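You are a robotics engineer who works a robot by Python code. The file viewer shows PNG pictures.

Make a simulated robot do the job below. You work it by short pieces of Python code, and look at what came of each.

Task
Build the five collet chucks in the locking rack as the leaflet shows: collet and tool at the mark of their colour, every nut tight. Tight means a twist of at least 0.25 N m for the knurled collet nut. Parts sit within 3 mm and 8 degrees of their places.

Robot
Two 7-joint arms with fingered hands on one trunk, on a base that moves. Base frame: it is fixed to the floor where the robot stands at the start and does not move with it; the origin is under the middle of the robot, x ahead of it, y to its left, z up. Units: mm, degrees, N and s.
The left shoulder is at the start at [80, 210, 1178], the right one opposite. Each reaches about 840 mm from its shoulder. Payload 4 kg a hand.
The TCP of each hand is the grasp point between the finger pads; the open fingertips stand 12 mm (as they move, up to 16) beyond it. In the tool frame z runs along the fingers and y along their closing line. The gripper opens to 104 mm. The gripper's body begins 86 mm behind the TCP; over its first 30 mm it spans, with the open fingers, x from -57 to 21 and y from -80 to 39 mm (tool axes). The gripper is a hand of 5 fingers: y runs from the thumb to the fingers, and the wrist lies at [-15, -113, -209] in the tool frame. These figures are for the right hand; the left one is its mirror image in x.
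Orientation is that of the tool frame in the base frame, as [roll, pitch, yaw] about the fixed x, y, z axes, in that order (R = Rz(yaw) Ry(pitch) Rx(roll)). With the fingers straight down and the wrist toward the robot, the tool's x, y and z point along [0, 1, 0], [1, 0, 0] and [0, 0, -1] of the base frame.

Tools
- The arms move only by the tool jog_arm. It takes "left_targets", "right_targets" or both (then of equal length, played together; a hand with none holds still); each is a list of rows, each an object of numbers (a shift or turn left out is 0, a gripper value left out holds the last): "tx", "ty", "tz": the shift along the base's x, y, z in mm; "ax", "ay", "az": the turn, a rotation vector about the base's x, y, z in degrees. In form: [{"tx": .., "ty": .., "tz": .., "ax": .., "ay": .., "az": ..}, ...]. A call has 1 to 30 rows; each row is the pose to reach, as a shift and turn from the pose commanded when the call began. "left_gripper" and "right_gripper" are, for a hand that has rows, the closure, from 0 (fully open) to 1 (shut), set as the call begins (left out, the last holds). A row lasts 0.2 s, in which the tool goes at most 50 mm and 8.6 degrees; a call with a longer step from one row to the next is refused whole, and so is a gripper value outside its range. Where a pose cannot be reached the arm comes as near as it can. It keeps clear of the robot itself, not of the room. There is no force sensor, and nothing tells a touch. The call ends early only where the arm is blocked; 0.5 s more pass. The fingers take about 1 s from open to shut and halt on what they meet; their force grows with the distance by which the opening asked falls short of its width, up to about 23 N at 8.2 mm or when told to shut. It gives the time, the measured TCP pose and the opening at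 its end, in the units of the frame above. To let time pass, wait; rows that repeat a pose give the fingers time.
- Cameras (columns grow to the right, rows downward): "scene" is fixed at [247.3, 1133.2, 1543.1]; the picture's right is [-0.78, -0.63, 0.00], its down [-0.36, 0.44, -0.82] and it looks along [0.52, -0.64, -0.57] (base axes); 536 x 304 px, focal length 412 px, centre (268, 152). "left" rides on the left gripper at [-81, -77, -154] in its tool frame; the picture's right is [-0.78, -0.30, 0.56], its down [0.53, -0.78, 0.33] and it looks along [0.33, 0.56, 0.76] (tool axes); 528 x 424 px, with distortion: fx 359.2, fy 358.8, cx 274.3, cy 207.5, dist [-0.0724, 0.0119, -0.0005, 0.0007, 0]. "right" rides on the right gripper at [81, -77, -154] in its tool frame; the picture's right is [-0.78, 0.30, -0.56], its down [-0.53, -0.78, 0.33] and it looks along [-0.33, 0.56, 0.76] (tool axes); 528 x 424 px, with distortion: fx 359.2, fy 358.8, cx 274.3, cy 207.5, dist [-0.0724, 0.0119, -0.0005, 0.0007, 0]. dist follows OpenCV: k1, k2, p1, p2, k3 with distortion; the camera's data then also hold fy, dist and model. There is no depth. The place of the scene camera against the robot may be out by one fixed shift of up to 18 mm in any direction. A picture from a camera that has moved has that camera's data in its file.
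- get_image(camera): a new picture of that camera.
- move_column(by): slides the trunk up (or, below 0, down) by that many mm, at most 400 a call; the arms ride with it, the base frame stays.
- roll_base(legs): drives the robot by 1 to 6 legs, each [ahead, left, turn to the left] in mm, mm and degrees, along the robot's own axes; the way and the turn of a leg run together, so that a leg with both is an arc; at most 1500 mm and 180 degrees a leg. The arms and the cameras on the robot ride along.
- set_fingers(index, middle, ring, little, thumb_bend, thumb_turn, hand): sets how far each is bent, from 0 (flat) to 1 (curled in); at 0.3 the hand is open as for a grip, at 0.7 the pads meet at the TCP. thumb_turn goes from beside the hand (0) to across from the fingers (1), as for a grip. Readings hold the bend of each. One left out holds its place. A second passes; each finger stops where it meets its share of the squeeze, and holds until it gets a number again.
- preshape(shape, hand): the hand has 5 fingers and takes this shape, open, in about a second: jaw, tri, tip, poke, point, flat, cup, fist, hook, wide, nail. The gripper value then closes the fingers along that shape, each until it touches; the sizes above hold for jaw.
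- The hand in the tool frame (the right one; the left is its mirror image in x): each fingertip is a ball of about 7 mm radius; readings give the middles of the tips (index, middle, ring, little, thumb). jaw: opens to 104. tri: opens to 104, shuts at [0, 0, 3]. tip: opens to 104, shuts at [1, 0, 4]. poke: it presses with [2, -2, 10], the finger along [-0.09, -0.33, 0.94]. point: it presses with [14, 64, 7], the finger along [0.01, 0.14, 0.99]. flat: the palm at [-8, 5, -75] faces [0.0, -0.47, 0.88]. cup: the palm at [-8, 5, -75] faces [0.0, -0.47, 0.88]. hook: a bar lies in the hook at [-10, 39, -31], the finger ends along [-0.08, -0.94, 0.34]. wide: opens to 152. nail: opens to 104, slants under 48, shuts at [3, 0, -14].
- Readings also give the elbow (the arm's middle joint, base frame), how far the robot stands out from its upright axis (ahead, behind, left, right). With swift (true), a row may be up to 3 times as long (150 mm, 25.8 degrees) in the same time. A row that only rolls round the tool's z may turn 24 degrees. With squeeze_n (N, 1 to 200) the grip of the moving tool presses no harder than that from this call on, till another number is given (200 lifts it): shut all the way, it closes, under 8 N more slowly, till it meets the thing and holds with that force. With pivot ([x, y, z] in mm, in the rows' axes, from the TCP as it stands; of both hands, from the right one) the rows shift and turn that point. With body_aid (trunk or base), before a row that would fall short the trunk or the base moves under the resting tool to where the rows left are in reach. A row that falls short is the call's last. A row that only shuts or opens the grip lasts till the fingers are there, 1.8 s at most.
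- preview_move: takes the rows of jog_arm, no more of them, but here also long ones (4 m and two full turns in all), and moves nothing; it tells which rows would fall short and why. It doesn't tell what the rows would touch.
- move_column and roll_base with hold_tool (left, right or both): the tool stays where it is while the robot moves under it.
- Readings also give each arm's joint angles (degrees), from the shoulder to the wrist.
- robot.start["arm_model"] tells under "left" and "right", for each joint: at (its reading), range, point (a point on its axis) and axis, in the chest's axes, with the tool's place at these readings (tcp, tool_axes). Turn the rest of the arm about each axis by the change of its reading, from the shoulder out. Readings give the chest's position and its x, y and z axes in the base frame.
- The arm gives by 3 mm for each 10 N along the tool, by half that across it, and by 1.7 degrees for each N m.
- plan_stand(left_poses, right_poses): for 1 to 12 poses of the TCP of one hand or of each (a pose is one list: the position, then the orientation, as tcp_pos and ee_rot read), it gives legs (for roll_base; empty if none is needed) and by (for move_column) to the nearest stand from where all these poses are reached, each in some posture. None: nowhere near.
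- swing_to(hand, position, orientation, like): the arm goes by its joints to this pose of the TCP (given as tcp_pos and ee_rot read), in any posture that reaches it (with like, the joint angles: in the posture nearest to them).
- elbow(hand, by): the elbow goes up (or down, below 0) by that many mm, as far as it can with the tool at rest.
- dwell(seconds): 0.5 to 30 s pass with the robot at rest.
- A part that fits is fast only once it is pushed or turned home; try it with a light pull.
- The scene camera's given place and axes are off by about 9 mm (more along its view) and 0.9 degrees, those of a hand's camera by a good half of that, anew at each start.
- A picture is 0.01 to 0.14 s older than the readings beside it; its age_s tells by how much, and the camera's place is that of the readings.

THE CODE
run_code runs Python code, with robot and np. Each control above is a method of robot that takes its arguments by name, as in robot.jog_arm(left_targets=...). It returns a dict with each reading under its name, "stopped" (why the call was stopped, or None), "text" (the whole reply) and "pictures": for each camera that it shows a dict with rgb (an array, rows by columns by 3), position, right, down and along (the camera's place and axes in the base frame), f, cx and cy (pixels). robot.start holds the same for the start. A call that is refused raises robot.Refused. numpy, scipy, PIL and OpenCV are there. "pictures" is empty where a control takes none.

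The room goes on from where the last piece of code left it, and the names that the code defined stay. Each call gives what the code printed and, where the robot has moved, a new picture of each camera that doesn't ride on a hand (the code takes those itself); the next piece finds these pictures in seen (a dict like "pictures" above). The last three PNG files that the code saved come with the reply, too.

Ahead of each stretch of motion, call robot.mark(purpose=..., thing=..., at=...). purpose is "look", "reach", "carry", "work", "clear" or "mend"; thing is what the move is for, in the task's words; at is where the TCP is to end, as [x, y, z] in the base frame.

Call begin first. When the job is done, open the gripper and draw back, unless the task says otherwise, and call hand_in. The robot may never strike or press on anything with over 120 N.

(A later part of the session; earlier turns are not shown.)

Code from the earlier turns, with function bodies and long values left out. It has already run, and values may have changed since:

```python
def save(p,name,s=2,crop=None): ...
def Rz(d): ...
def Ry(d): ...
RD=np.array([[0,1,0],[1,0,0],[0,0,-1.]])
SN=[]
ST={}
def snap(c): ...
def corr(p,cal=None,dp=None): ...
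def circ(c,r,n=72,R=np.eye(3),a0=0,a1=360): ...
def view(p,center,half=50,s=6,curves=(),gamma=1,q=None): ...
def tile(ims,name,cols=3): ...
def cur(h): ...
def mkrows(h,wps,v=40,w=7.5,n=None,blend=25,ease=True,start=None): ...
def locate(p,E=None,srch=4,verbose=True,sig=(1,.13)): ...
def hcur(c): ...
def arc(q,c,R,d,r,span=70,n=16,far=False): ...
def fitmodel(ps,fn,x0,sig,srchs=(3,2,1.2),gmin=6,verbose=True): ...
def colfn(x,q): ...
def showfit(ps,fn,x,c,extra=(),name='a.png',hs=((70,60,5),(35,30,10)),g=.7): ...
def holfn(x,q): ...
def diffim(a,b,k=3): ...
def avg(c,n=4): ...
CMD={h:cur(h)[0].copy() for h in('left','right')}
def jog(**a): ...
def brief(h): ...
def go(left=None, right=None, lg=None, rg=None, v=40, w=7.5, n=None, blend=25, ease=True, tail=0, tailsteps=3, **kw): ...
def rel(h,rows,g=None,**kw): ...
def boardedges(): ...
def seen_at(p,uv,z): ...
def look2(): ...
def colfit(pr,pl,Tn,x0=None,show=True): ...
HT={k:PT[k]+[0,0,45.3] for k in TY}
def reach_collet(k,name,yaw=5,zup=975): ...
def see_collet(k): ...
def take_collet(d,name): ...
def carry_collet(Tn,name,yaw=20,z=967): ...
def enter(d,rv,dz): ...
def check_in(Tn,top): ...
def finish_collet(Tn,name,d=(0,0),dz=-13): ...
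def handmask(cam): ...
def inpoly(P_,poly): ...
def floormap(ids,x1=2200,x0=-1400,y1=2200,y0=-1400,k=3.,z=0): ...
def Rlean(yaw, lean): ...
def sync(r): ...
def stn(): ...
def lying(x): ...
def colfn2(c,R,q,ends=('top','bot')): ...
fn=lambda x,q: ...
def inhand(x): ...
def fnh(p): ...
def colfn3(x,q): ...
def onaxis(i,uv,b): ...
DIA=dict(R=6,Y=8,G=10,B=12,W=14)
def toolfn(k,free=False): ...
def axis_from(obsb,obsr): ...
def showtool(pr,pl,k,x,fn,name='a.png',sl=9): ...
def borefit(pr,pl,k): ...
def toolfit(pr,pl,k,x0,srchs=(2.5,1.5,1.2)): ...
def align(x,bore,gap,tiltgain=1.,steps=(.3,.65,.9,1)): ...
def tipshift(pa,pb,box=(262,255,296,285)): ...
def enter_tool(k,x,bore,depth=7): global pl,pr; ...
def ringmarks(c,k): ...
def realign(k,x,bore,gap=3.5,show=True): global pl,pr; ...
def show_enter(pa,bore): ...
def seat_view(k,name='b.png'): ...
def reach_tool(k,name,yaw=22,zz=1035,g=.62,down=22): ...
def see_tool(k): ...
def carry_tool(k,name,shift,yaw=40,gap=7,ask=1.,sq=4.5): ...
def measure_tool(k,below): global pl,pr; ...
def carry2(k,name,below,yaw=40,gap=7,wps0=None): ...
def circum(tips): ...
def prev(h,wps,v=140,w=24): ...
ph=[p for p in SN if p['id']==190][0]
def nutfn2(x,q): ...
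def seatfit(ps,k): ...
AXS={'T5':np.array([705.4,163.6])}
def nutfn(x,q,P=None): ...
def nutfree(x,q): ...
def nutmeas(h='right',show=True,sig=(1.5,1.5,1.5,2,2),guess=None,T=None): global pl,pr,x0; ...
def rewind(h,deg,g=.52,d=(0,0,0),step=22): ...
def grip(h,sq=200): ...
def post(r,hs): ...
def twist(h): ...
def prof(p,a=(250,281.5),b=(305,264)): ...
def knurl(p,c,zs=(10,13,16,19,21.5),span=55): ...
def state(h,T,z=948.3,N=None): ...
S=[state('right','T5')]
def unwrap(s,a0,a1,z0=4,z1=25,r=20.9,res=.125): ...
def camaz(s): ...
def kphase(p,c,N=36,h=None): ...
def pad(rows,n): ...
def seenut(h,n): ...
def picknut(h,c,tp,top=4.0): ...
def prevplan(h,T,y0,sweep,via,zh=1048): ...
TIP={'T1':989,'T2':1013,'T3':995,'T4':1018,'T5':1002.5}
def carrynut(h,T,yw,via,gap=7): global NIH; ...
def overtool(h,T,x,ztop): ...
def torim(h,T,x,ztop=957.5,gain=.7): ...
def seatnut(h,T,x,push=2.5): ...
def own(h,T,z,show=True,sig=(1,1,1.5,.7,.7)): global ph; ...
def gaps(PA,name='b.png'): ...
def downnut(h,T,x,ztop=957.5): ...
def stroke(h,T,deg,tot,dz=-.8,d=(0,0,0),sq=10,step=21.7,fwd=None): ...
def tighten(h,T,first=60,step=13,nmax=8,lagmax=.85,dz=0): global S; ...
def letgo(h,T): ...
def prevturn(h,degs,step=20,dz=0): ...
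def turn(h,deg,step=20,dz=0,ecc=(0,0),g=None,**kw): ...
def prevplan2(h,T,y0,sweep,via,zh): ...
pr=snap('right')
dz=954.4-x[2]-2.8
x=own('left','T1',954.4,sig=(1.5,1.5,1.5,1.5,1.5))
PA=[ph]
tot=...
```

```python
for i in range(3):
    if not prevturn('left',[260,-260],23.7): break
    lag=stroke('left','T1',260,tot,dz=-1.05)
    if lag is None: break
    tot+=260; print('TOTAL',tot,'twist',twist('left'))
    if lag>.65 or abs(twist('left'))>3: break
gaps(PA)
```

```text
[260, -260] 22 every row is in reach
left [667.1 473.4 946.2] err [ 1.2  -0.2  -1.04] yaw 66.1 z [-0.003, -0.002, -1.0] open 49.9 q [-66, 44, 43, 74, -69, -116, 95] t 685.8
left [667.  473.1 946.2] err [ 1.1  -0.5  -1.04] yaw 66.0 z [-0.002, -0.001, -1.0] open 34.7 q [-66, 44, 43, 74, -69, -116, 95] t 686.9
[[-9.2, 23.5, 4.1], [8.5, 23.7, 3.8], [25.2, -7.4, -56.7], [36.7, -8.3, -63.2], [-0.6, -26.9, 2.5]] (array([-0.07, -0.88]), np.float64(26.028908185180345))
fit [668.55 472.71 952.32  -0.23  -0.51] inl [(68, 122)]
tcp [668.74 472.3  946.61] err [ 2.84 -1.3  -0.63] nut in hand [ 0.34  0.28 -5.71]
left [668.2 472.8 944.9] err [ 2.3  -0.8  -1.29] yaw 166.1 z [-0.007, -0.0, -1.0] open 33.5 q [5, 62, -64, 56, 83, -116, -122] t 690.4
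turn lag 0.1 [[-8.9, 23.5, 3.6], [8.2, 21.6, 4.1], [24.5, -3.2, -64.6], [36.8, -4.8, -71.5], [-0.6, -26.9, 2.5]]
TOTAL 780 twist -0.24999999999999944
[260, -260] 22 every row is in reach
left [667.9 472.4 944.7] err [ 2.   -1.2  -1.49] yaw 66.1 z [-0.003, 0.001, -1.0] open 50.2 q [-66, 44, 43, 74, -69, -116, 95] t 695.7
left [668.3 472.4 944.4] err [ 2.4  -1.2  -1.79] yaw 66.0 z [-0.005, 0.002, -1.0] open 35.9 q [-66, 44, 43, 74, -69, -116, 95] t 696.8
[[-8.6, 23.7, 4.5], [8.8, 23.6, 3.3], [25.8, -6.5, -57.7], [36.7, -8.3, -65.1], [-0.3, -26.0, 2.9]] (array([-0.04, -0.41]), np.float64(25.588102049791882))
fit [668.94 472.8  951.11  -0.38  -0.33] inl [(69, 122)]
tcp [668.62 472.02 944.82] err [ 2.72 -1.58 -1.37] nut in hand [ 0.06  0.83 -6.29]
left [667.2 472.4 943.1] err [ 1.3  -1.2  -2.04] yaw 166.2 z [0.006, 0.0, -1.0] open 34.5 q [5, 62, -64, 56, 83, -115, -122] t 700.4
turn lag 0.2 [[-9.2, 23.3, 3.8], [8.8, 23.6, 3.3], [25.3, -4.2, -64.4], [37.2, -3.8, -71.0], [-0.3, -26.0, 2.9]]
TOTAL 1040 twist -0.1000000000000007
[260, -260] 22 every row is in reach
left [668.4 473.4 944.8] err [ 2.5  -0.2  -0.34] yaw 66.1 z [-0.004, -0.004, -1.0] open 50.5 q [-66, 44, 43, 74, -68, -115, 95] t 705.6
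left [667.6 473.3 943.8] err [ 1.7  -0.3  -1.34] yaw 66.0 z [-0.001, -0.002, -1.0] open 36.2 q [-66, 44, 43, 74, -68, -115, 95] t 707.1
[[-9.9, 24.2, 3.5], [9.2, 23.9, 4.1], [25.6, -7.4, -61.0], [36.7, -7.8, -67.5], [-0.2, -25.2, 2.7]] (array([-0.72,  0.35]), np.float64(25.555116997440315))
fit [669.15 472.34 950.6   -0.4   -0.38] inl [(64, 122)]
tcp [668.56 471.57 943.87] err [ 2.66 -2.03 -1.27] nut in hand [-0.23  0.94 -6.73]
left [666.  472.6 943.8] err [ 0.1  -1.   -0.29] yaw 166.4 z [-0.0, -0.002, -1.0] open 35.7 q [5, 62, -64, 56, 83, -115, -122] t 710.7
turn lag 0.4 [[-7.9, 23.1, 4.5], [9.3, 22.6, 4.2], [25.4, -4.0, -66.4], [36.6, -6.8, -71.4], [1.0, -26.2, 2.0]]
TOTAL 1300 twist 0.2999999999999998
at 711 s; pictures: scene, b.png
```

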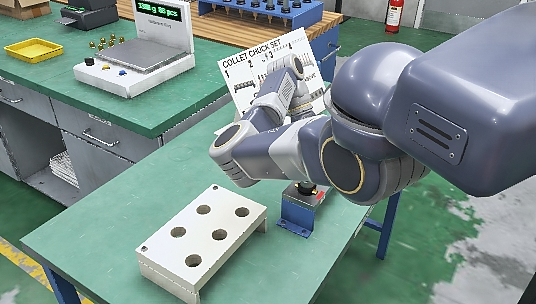

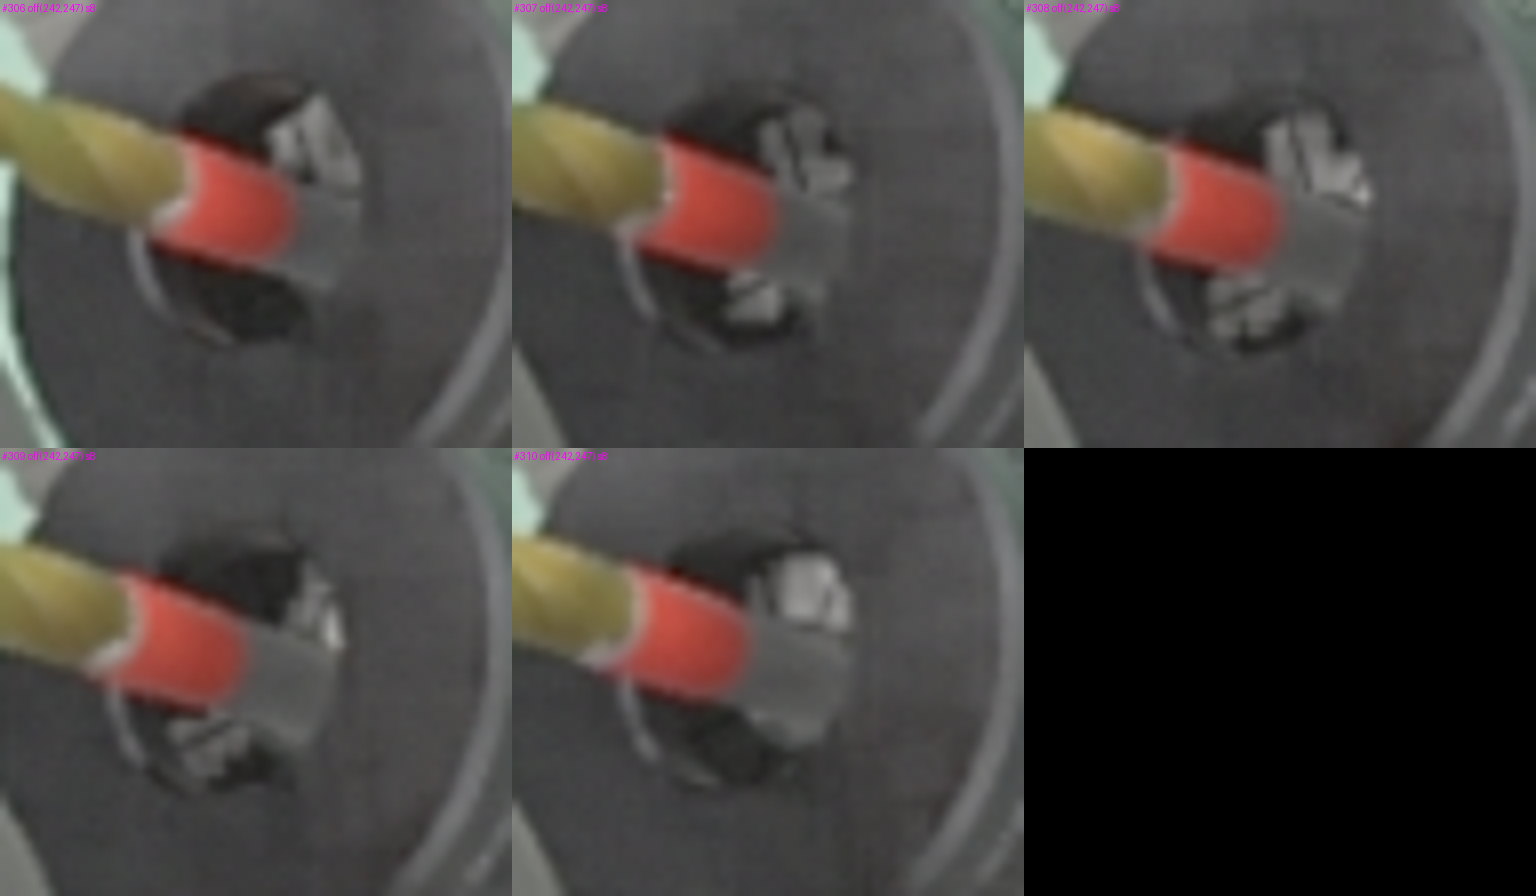

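```python
if prevturn('left',[260,-260],23.7):
    rewind('left',260,d=(0,.3,-1.),step=23.7); grip('left',200)
    a=tighten('left','T1',first=204,step=18,nmax=4,dz=-.8,lagmax=1.1)
```

```text
[260, -260] 22 every row is in reach
left [665.9 473.6 942.3] err [ 0.   -0.3  -0.79] yaw 66.2 z [-0.004, -0.0, -1.0] open 49.9 q [-66, 44, 42, 74, -68, -116, 95] t 715.9
left [665.4 473.1 942.1] err [-0.5  -0.8  -0.99] yaw 66.2 z [-0.005, -0.002, -1.0] open 32.3 q [-66, 44, 42, 74, -68, -116, 95] t 717.4
[[-8.4, 23.4, 4.1], [7.5, 21.0, 3.7], [24.9, -6.6, -60.2], [36.2, -7.1, -67.1], [-0.2, -26.1, 3.6]] (array([-4. , -1.3]), np.float64(25.089175727910597))
yaw 66.20 cam 66.05 twist 0.3 [[-8.4, 23.4, 4.1], [7.5, 21.0, 3.7], [-0.2, -26.1, 3.6]] tcp [667.81 472.74 942.06] knurl [2.5 9.3]
left [666.8 470.9 942. ] err [ 0.9  -3.   -0.29] yaw -137.6 z [0.002, -0.005, -1.0] open 31.8 q [-6, 35, -8, 78, 45, -115, -86] t 720.1
yaw -137.60 cam -137.78 twist -1.9 [[-8.4, 23.4, 4.1], [9.9, 20.9, 4.4], [-1.1, -26.4, 3.4]] tcp [667.87 472.34 941.8 ] knurl [2.9 9.6]
   turned 204 lag 0.20
left [666.5 471.2 941.9] err [ 0.6  -2.7  -0.39] yaw -155.5 z [-0.001, -0.002, -1.0] open 31.5 q [4, 43, -30, 69, 60, -115, -94] t 721.1
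yaw -155.50 cam -155.54 twist -2.6 [[-8.4, 23.4, 4.1], [9.9, 20.9, 4.4], [-1.9, -25.4, 2.9]] tcp [667.99 472.24 940.93] knurl [3.1 4.3]
   turned 222 lag 0.30
left [666.7 471.3 941.8] err [ 0.8  -2.6  -0.49] yaw -173.3 z [-0.004, -0.008, -1.0] open 30.3 q [6, 52, -46, 62, 72, -115, -107] t 722.0
yaw -173.30 cam -173.34 twist -3.3 [[-8.3, 23.5, 4.0], [11.1, 21.5, 4.8], [-1.9, -25.4, 2.9]] tcp [668.2  472.24 940.25] knurl [2.3 9.8]
   turned 240 lag 0.50
left [666.6 471.2 941.9] err [ 0.7  -2.7  -0.39] yaw 168.9 z [-0.007, -0.008, -1.0] open 30.3 q [5, 60, -61, 56, 82, -115, -121] t 723.0
yaw 168.90 cam 168.75 twist -3.2 [[-8.3, 23.5, 4.0], [11.1, 21.5, 4.8], [-1.8, -25.2, 2.2]] tcp [668.44 472.35 941.46] knurl [2.7 4.3]
   turned 258 lag 0.70
at 723 s; pictures: scene, a.png
```

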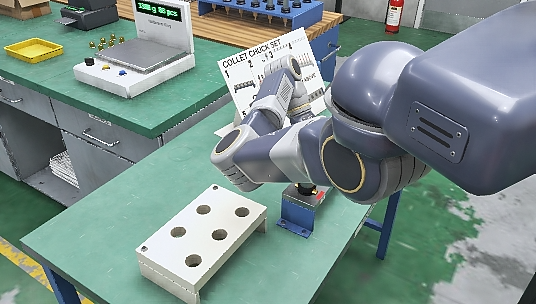

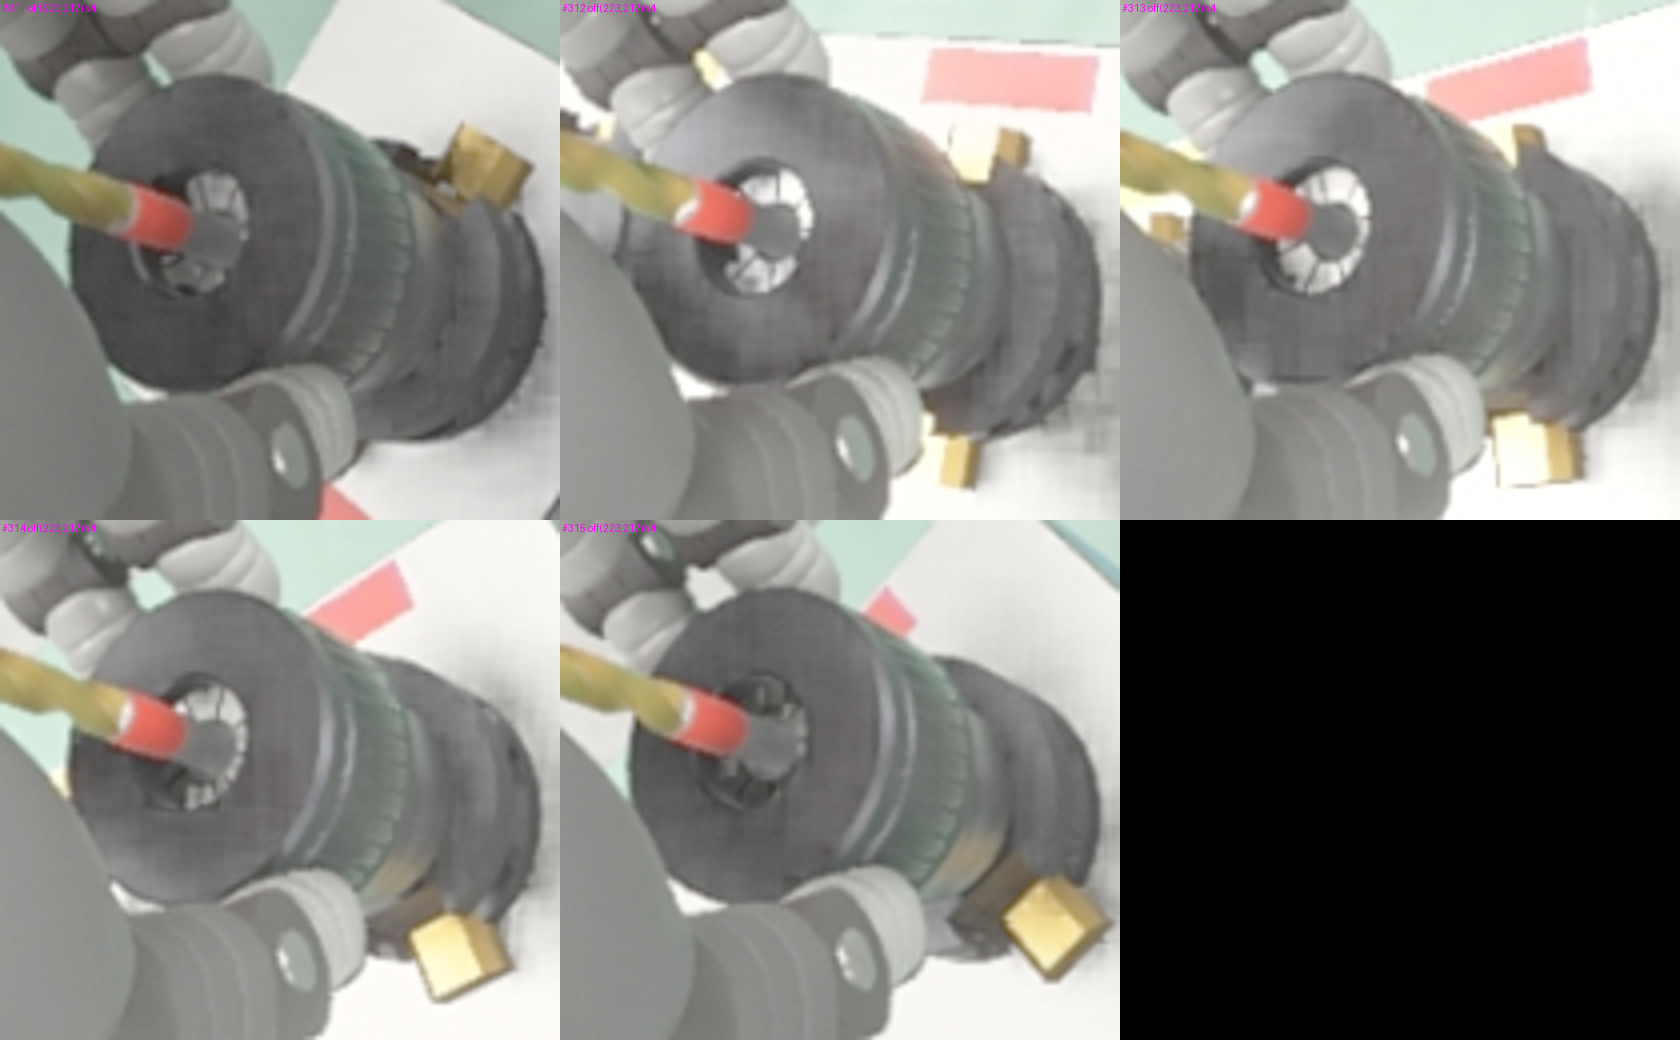

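```python
if prevturn('left',[-8],4):
    rel('left',[(0,0,0,0,0,-4),(0,0,0,0,0,-8)]); S.append(state('left','T1',N=36))
letgo('left','T1')
```

```text
[-8] 2 every row is in reach
left [666.3 471.1 941.7] err [ 0.4  -2.8  -0.59] yaw 161.5 z [-0.012, -0.002, -1.0] open 30.6 q [4, 64, -67, 54, 85, -115, -127] t 723.7
yaw 161.50 cam 161.39 twist -3.9 [[-8.3, 23.5, 4.0], [11.1, 21.5, 4.8], [-2.5, -24.4, 2.8]] tcp [667.86 472.   940.09] knurl [3.  8.6]
left [667.3 473.8 941.2] err [ 1.4  -0.1  -1.09] yaw 159.9 z [0.002, -0.001, -1.0] open 51.9 q [4, 64, -67, 54, 84, -116, -127] t 725.1
yaw 159.90 cam 159.93 twist -0.9 [[-8.8, 33.0, 4.1], [8.7, 32.4, 4.0], [-1.0, -34.7, 3.7]] tcp [668.62 474.01 940.93] knurl [3.6 9.7]
spring back 1.60 deg -> 0.94 N m cam 1.46
at 725 s; pictures: scene
```

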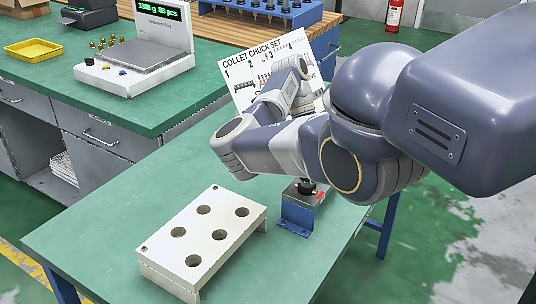

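```python
p0=CMD['left']; pR=CMD['right']; RL2=Rz(-75)@Ry(-25)@RD; PL2=np.array([670,640,1050.])
wl=[([p0[0],p0[1],1030],None),(PL2,RL2)]; wr=[(pR+[-45,-35,15],None)]
rows=mkrows('left',wl,40,7.5,None,20,True,(p0,cur('left')[1])); print(len(rows),robot.preview_move(left_targets=rows)['text'].split('\n')[0][:200])
robot.mark(purpose='clear',thing='collet chucks',at=PL2.tolist())
go(left=wl,right=wr,lg=0.0,rg=0.0,v=40,blend=20)
pr=snap('right'); pl=snap('left'); psn=snap('scene'); locate(pr,sig=(2,.2)); locate(pl,sig=(2,.2))
save(pr,'a.png',3,crop=(0,0,330,380)); save(pl,'b.png',3)
```

```text
20 every row is in reach
left [ 671.5  638.9 1050.4] err [ 1.5 -1.1  0.4] yaw -74.7 z [0.106, -0.408, -0.907] open 96.5 q [101, 32, -78, 121, 86, -80, -45] t 729.5
right [ 550.1   99.  1018.4] err [-0.9 -1.8 -1.7] yaw 60.9 z [0.259, 0.466, -0.846] open 97.9 q [68, 61, -63, 51, 120, -105, -96] t 729.5
locate 318 [ 1.56 -0.48  0.1   0.    0.09  0.09] inl 133 of 225
locate 319 [ 0.13 -1.41 -1.95  0.1  -0.02 -0.1 ] inl 201 of 272
at 730 s; pictures: scene, a.png, b.png
```

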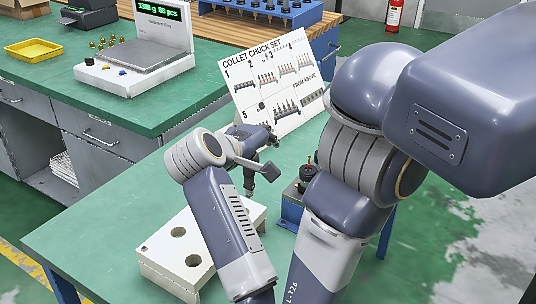

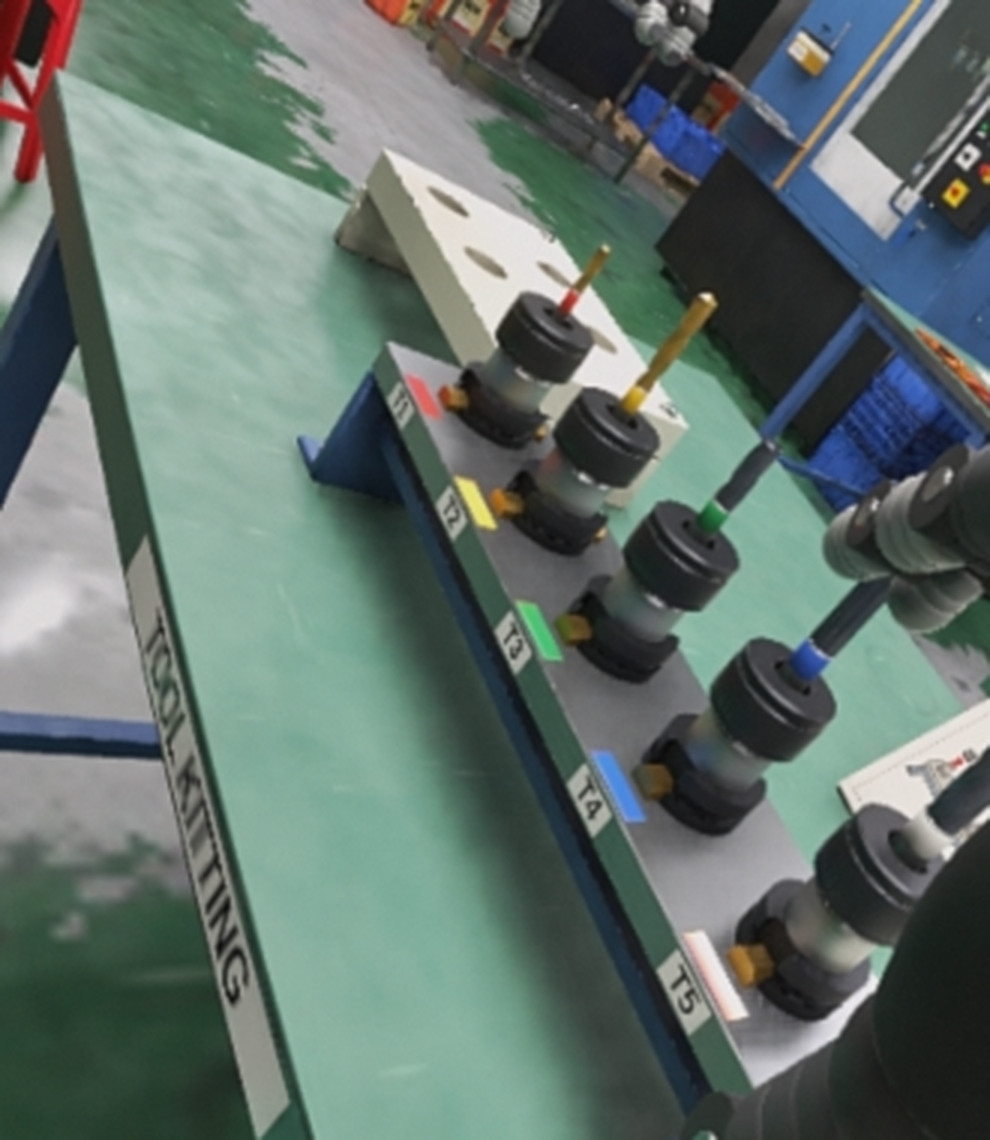

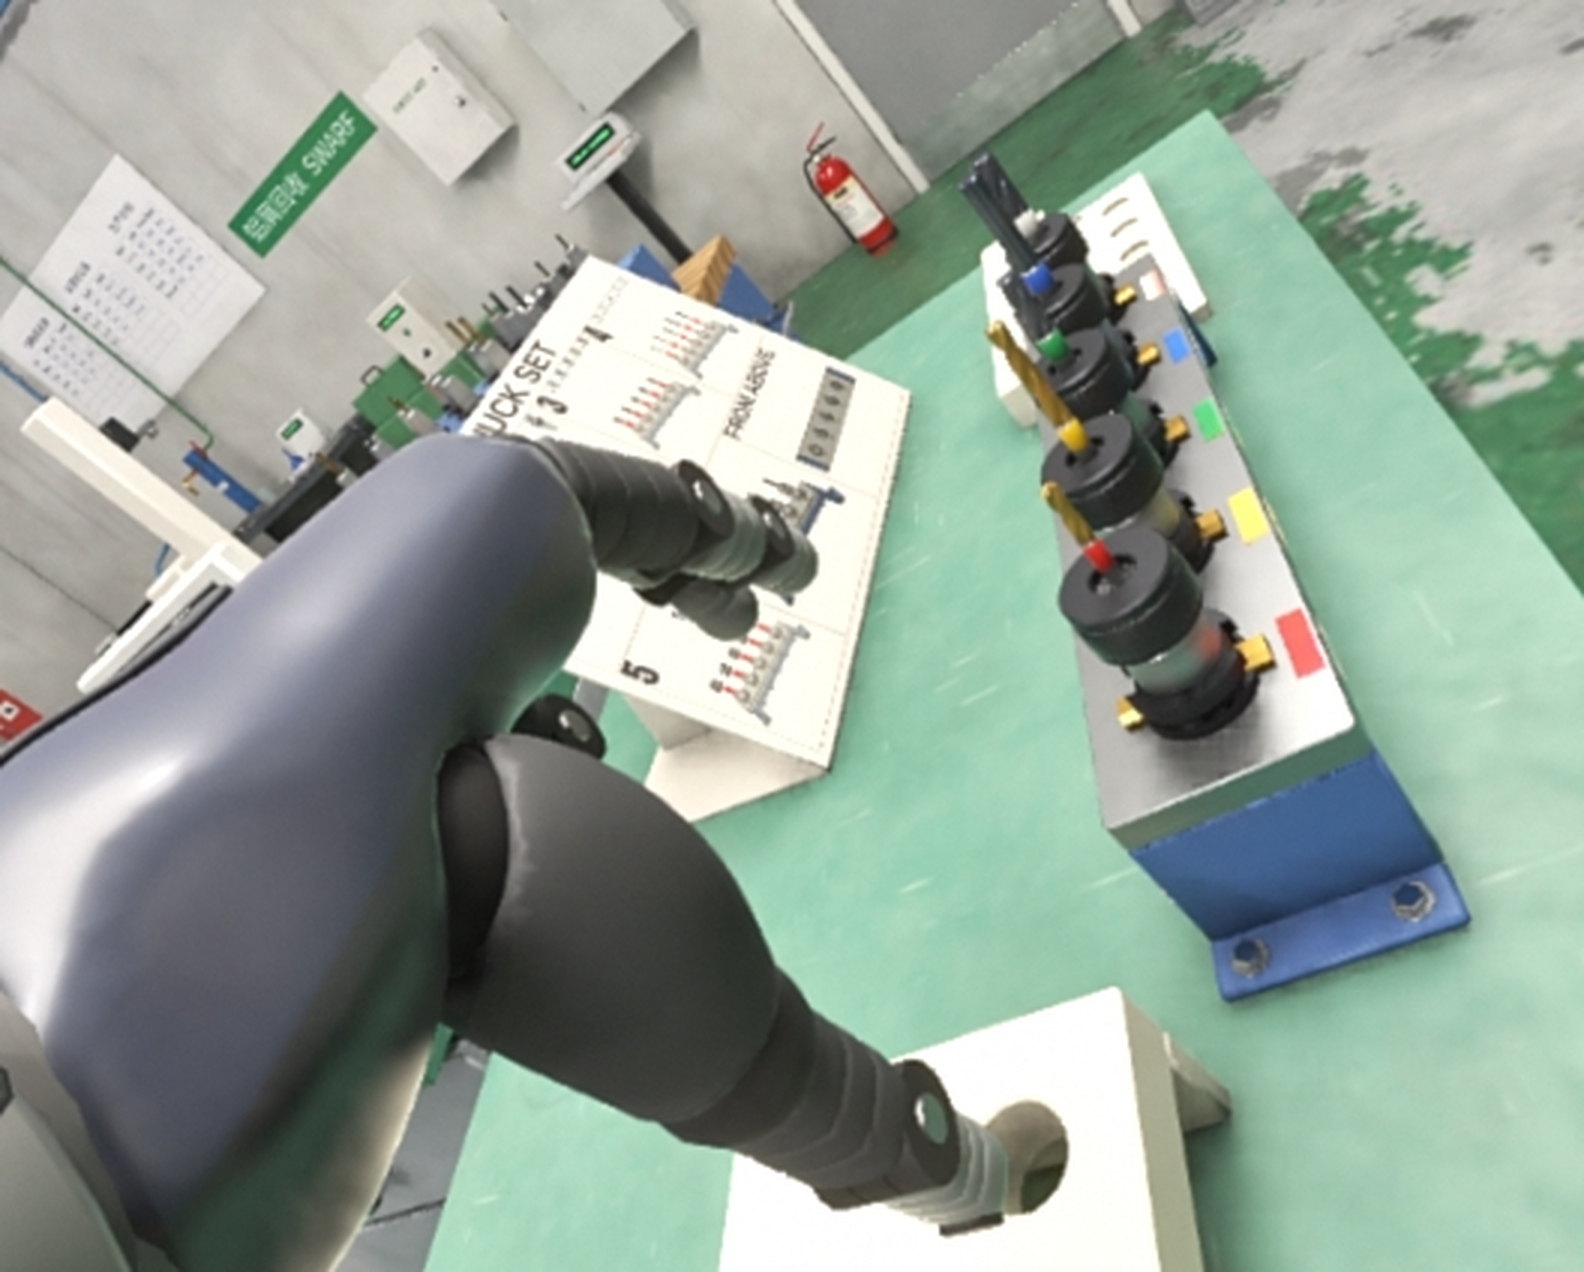

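```python
ims=[]
for T,k in zip(('T1','T2','T3','T4','T5'),'RYGBW'):
    x0=np.r_[HT[T][:2],948.3,0,0]
    ps=[pr,pl] if T in('T1','T2') else [pr]
    x=fitmodel(ps,nutfn,x0,(1,1,1.5,1,1),(2,1.5,1.2),gmin=5,verbose=False); print(T,'off',np.round(x[:2]-HT[T][:2],1),'top %.1f'%x[2],'tilt',np.round(x[3:],1))
    c=np.r_[x[:2],948.3]; q=corr(pr); r=DIA[k]/2
    cv=[circ(c,21),arc(q,c,np.eye(3),23.2,21),arc(q,c,np.eye(3),-5.6,r),arc(q,c,np.eye(3),-14,r),np.array([np.r_[x[:2],885],np.r_[x[:2],TIP[T]]])]
    D=np.linalg.norm(np.array(q['position'])-c); hw=int(62*359/D)
    ims.append(view(pr,c,(hw,hw),int(600/(2*hw)),cv,.65))
tile(ims,'a.png')
G={p['id']:p for p in SN}
tile([np.asarray(G[0]['rgb']).astype(np.uint8),np.asarray(psn['rgb']).astype(np.uint8)],'b.png')
```

```text
T1 off [-0.9 -1.1] top 948.3 tilt [-0.4  0.1]
T2 off [-0.6 -1. ] top 948.2 tilt [ 1.7 -1.6]
T3 off [0.5 0.5] top 947.6 tilt [ 1.9 -2. ]
T4 off [1.3 0.4] top 947.8 tilt [ 1.5 -1.7]
T5 off [-0.1 -0.5] top 949.0 tilt [ 0.2 -1.2]
at 730 s; pictures: a.png, b.png
```

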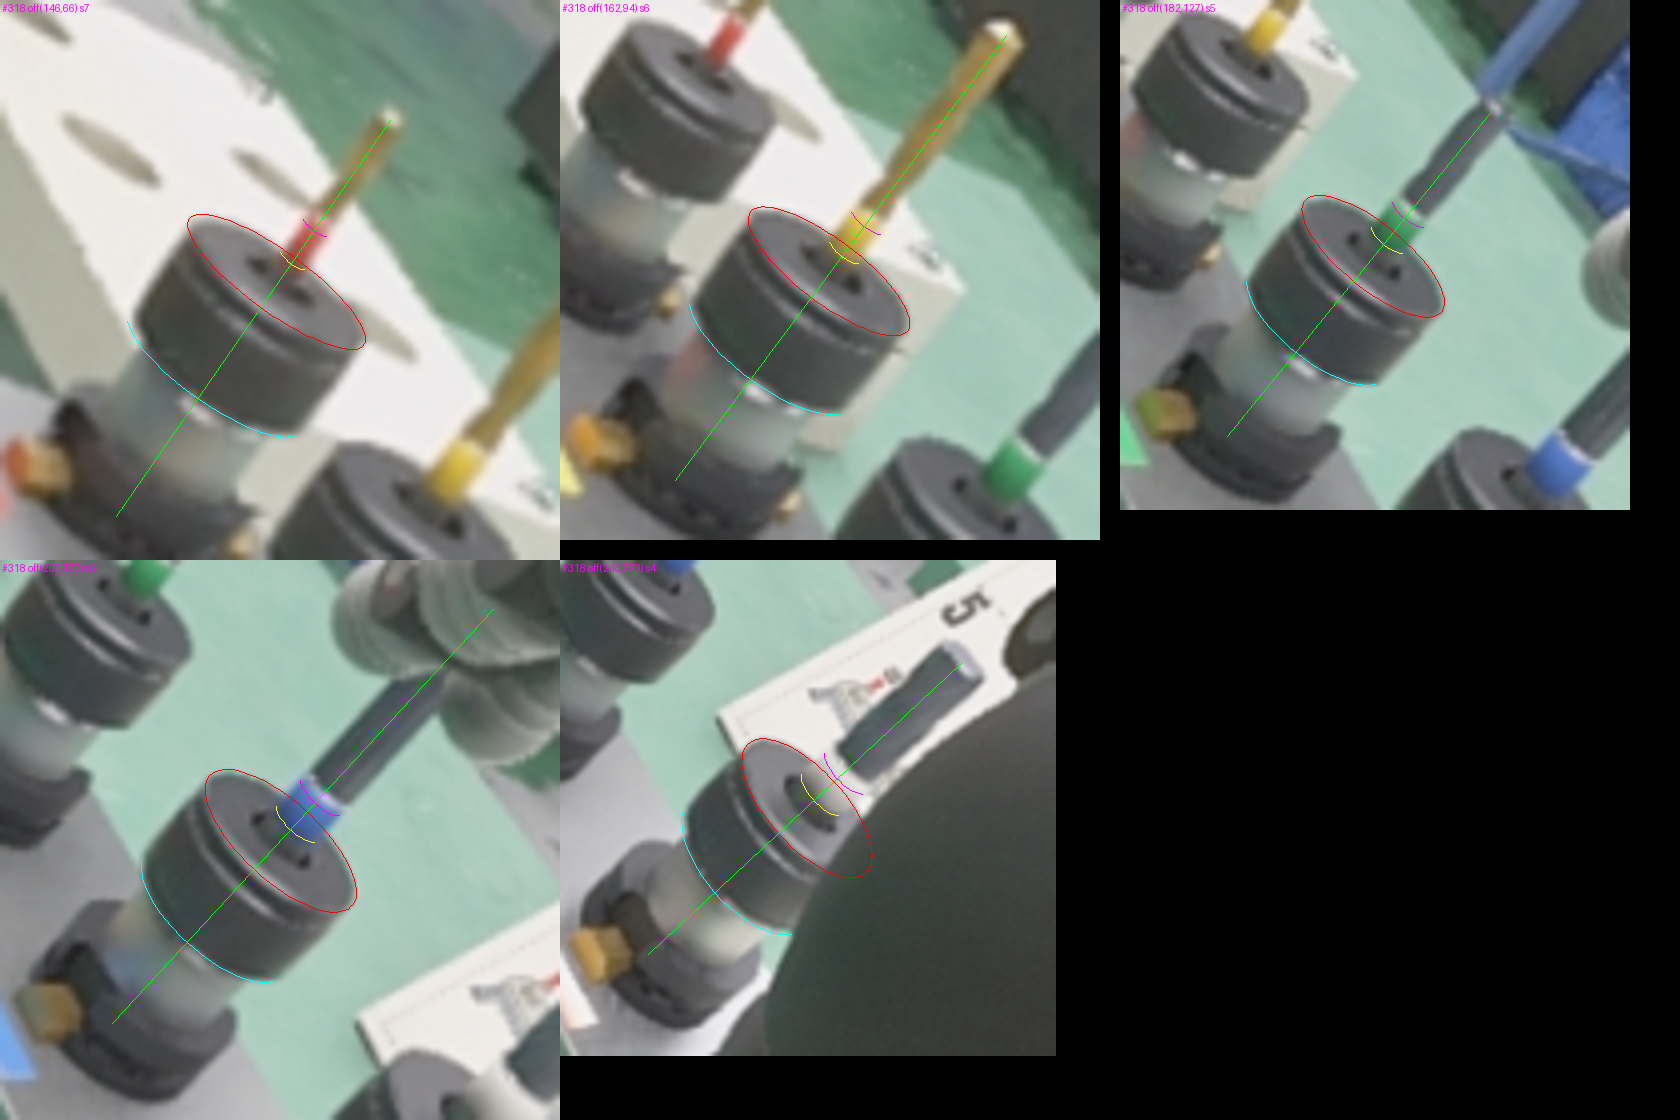

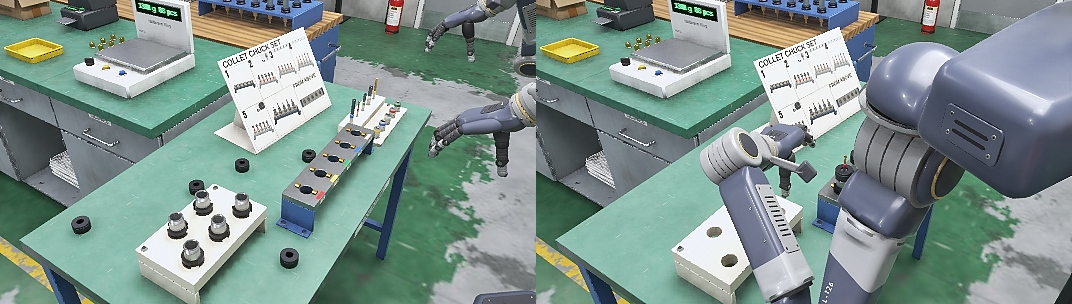

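Request:
hand_in()

```text
Handed in.
```

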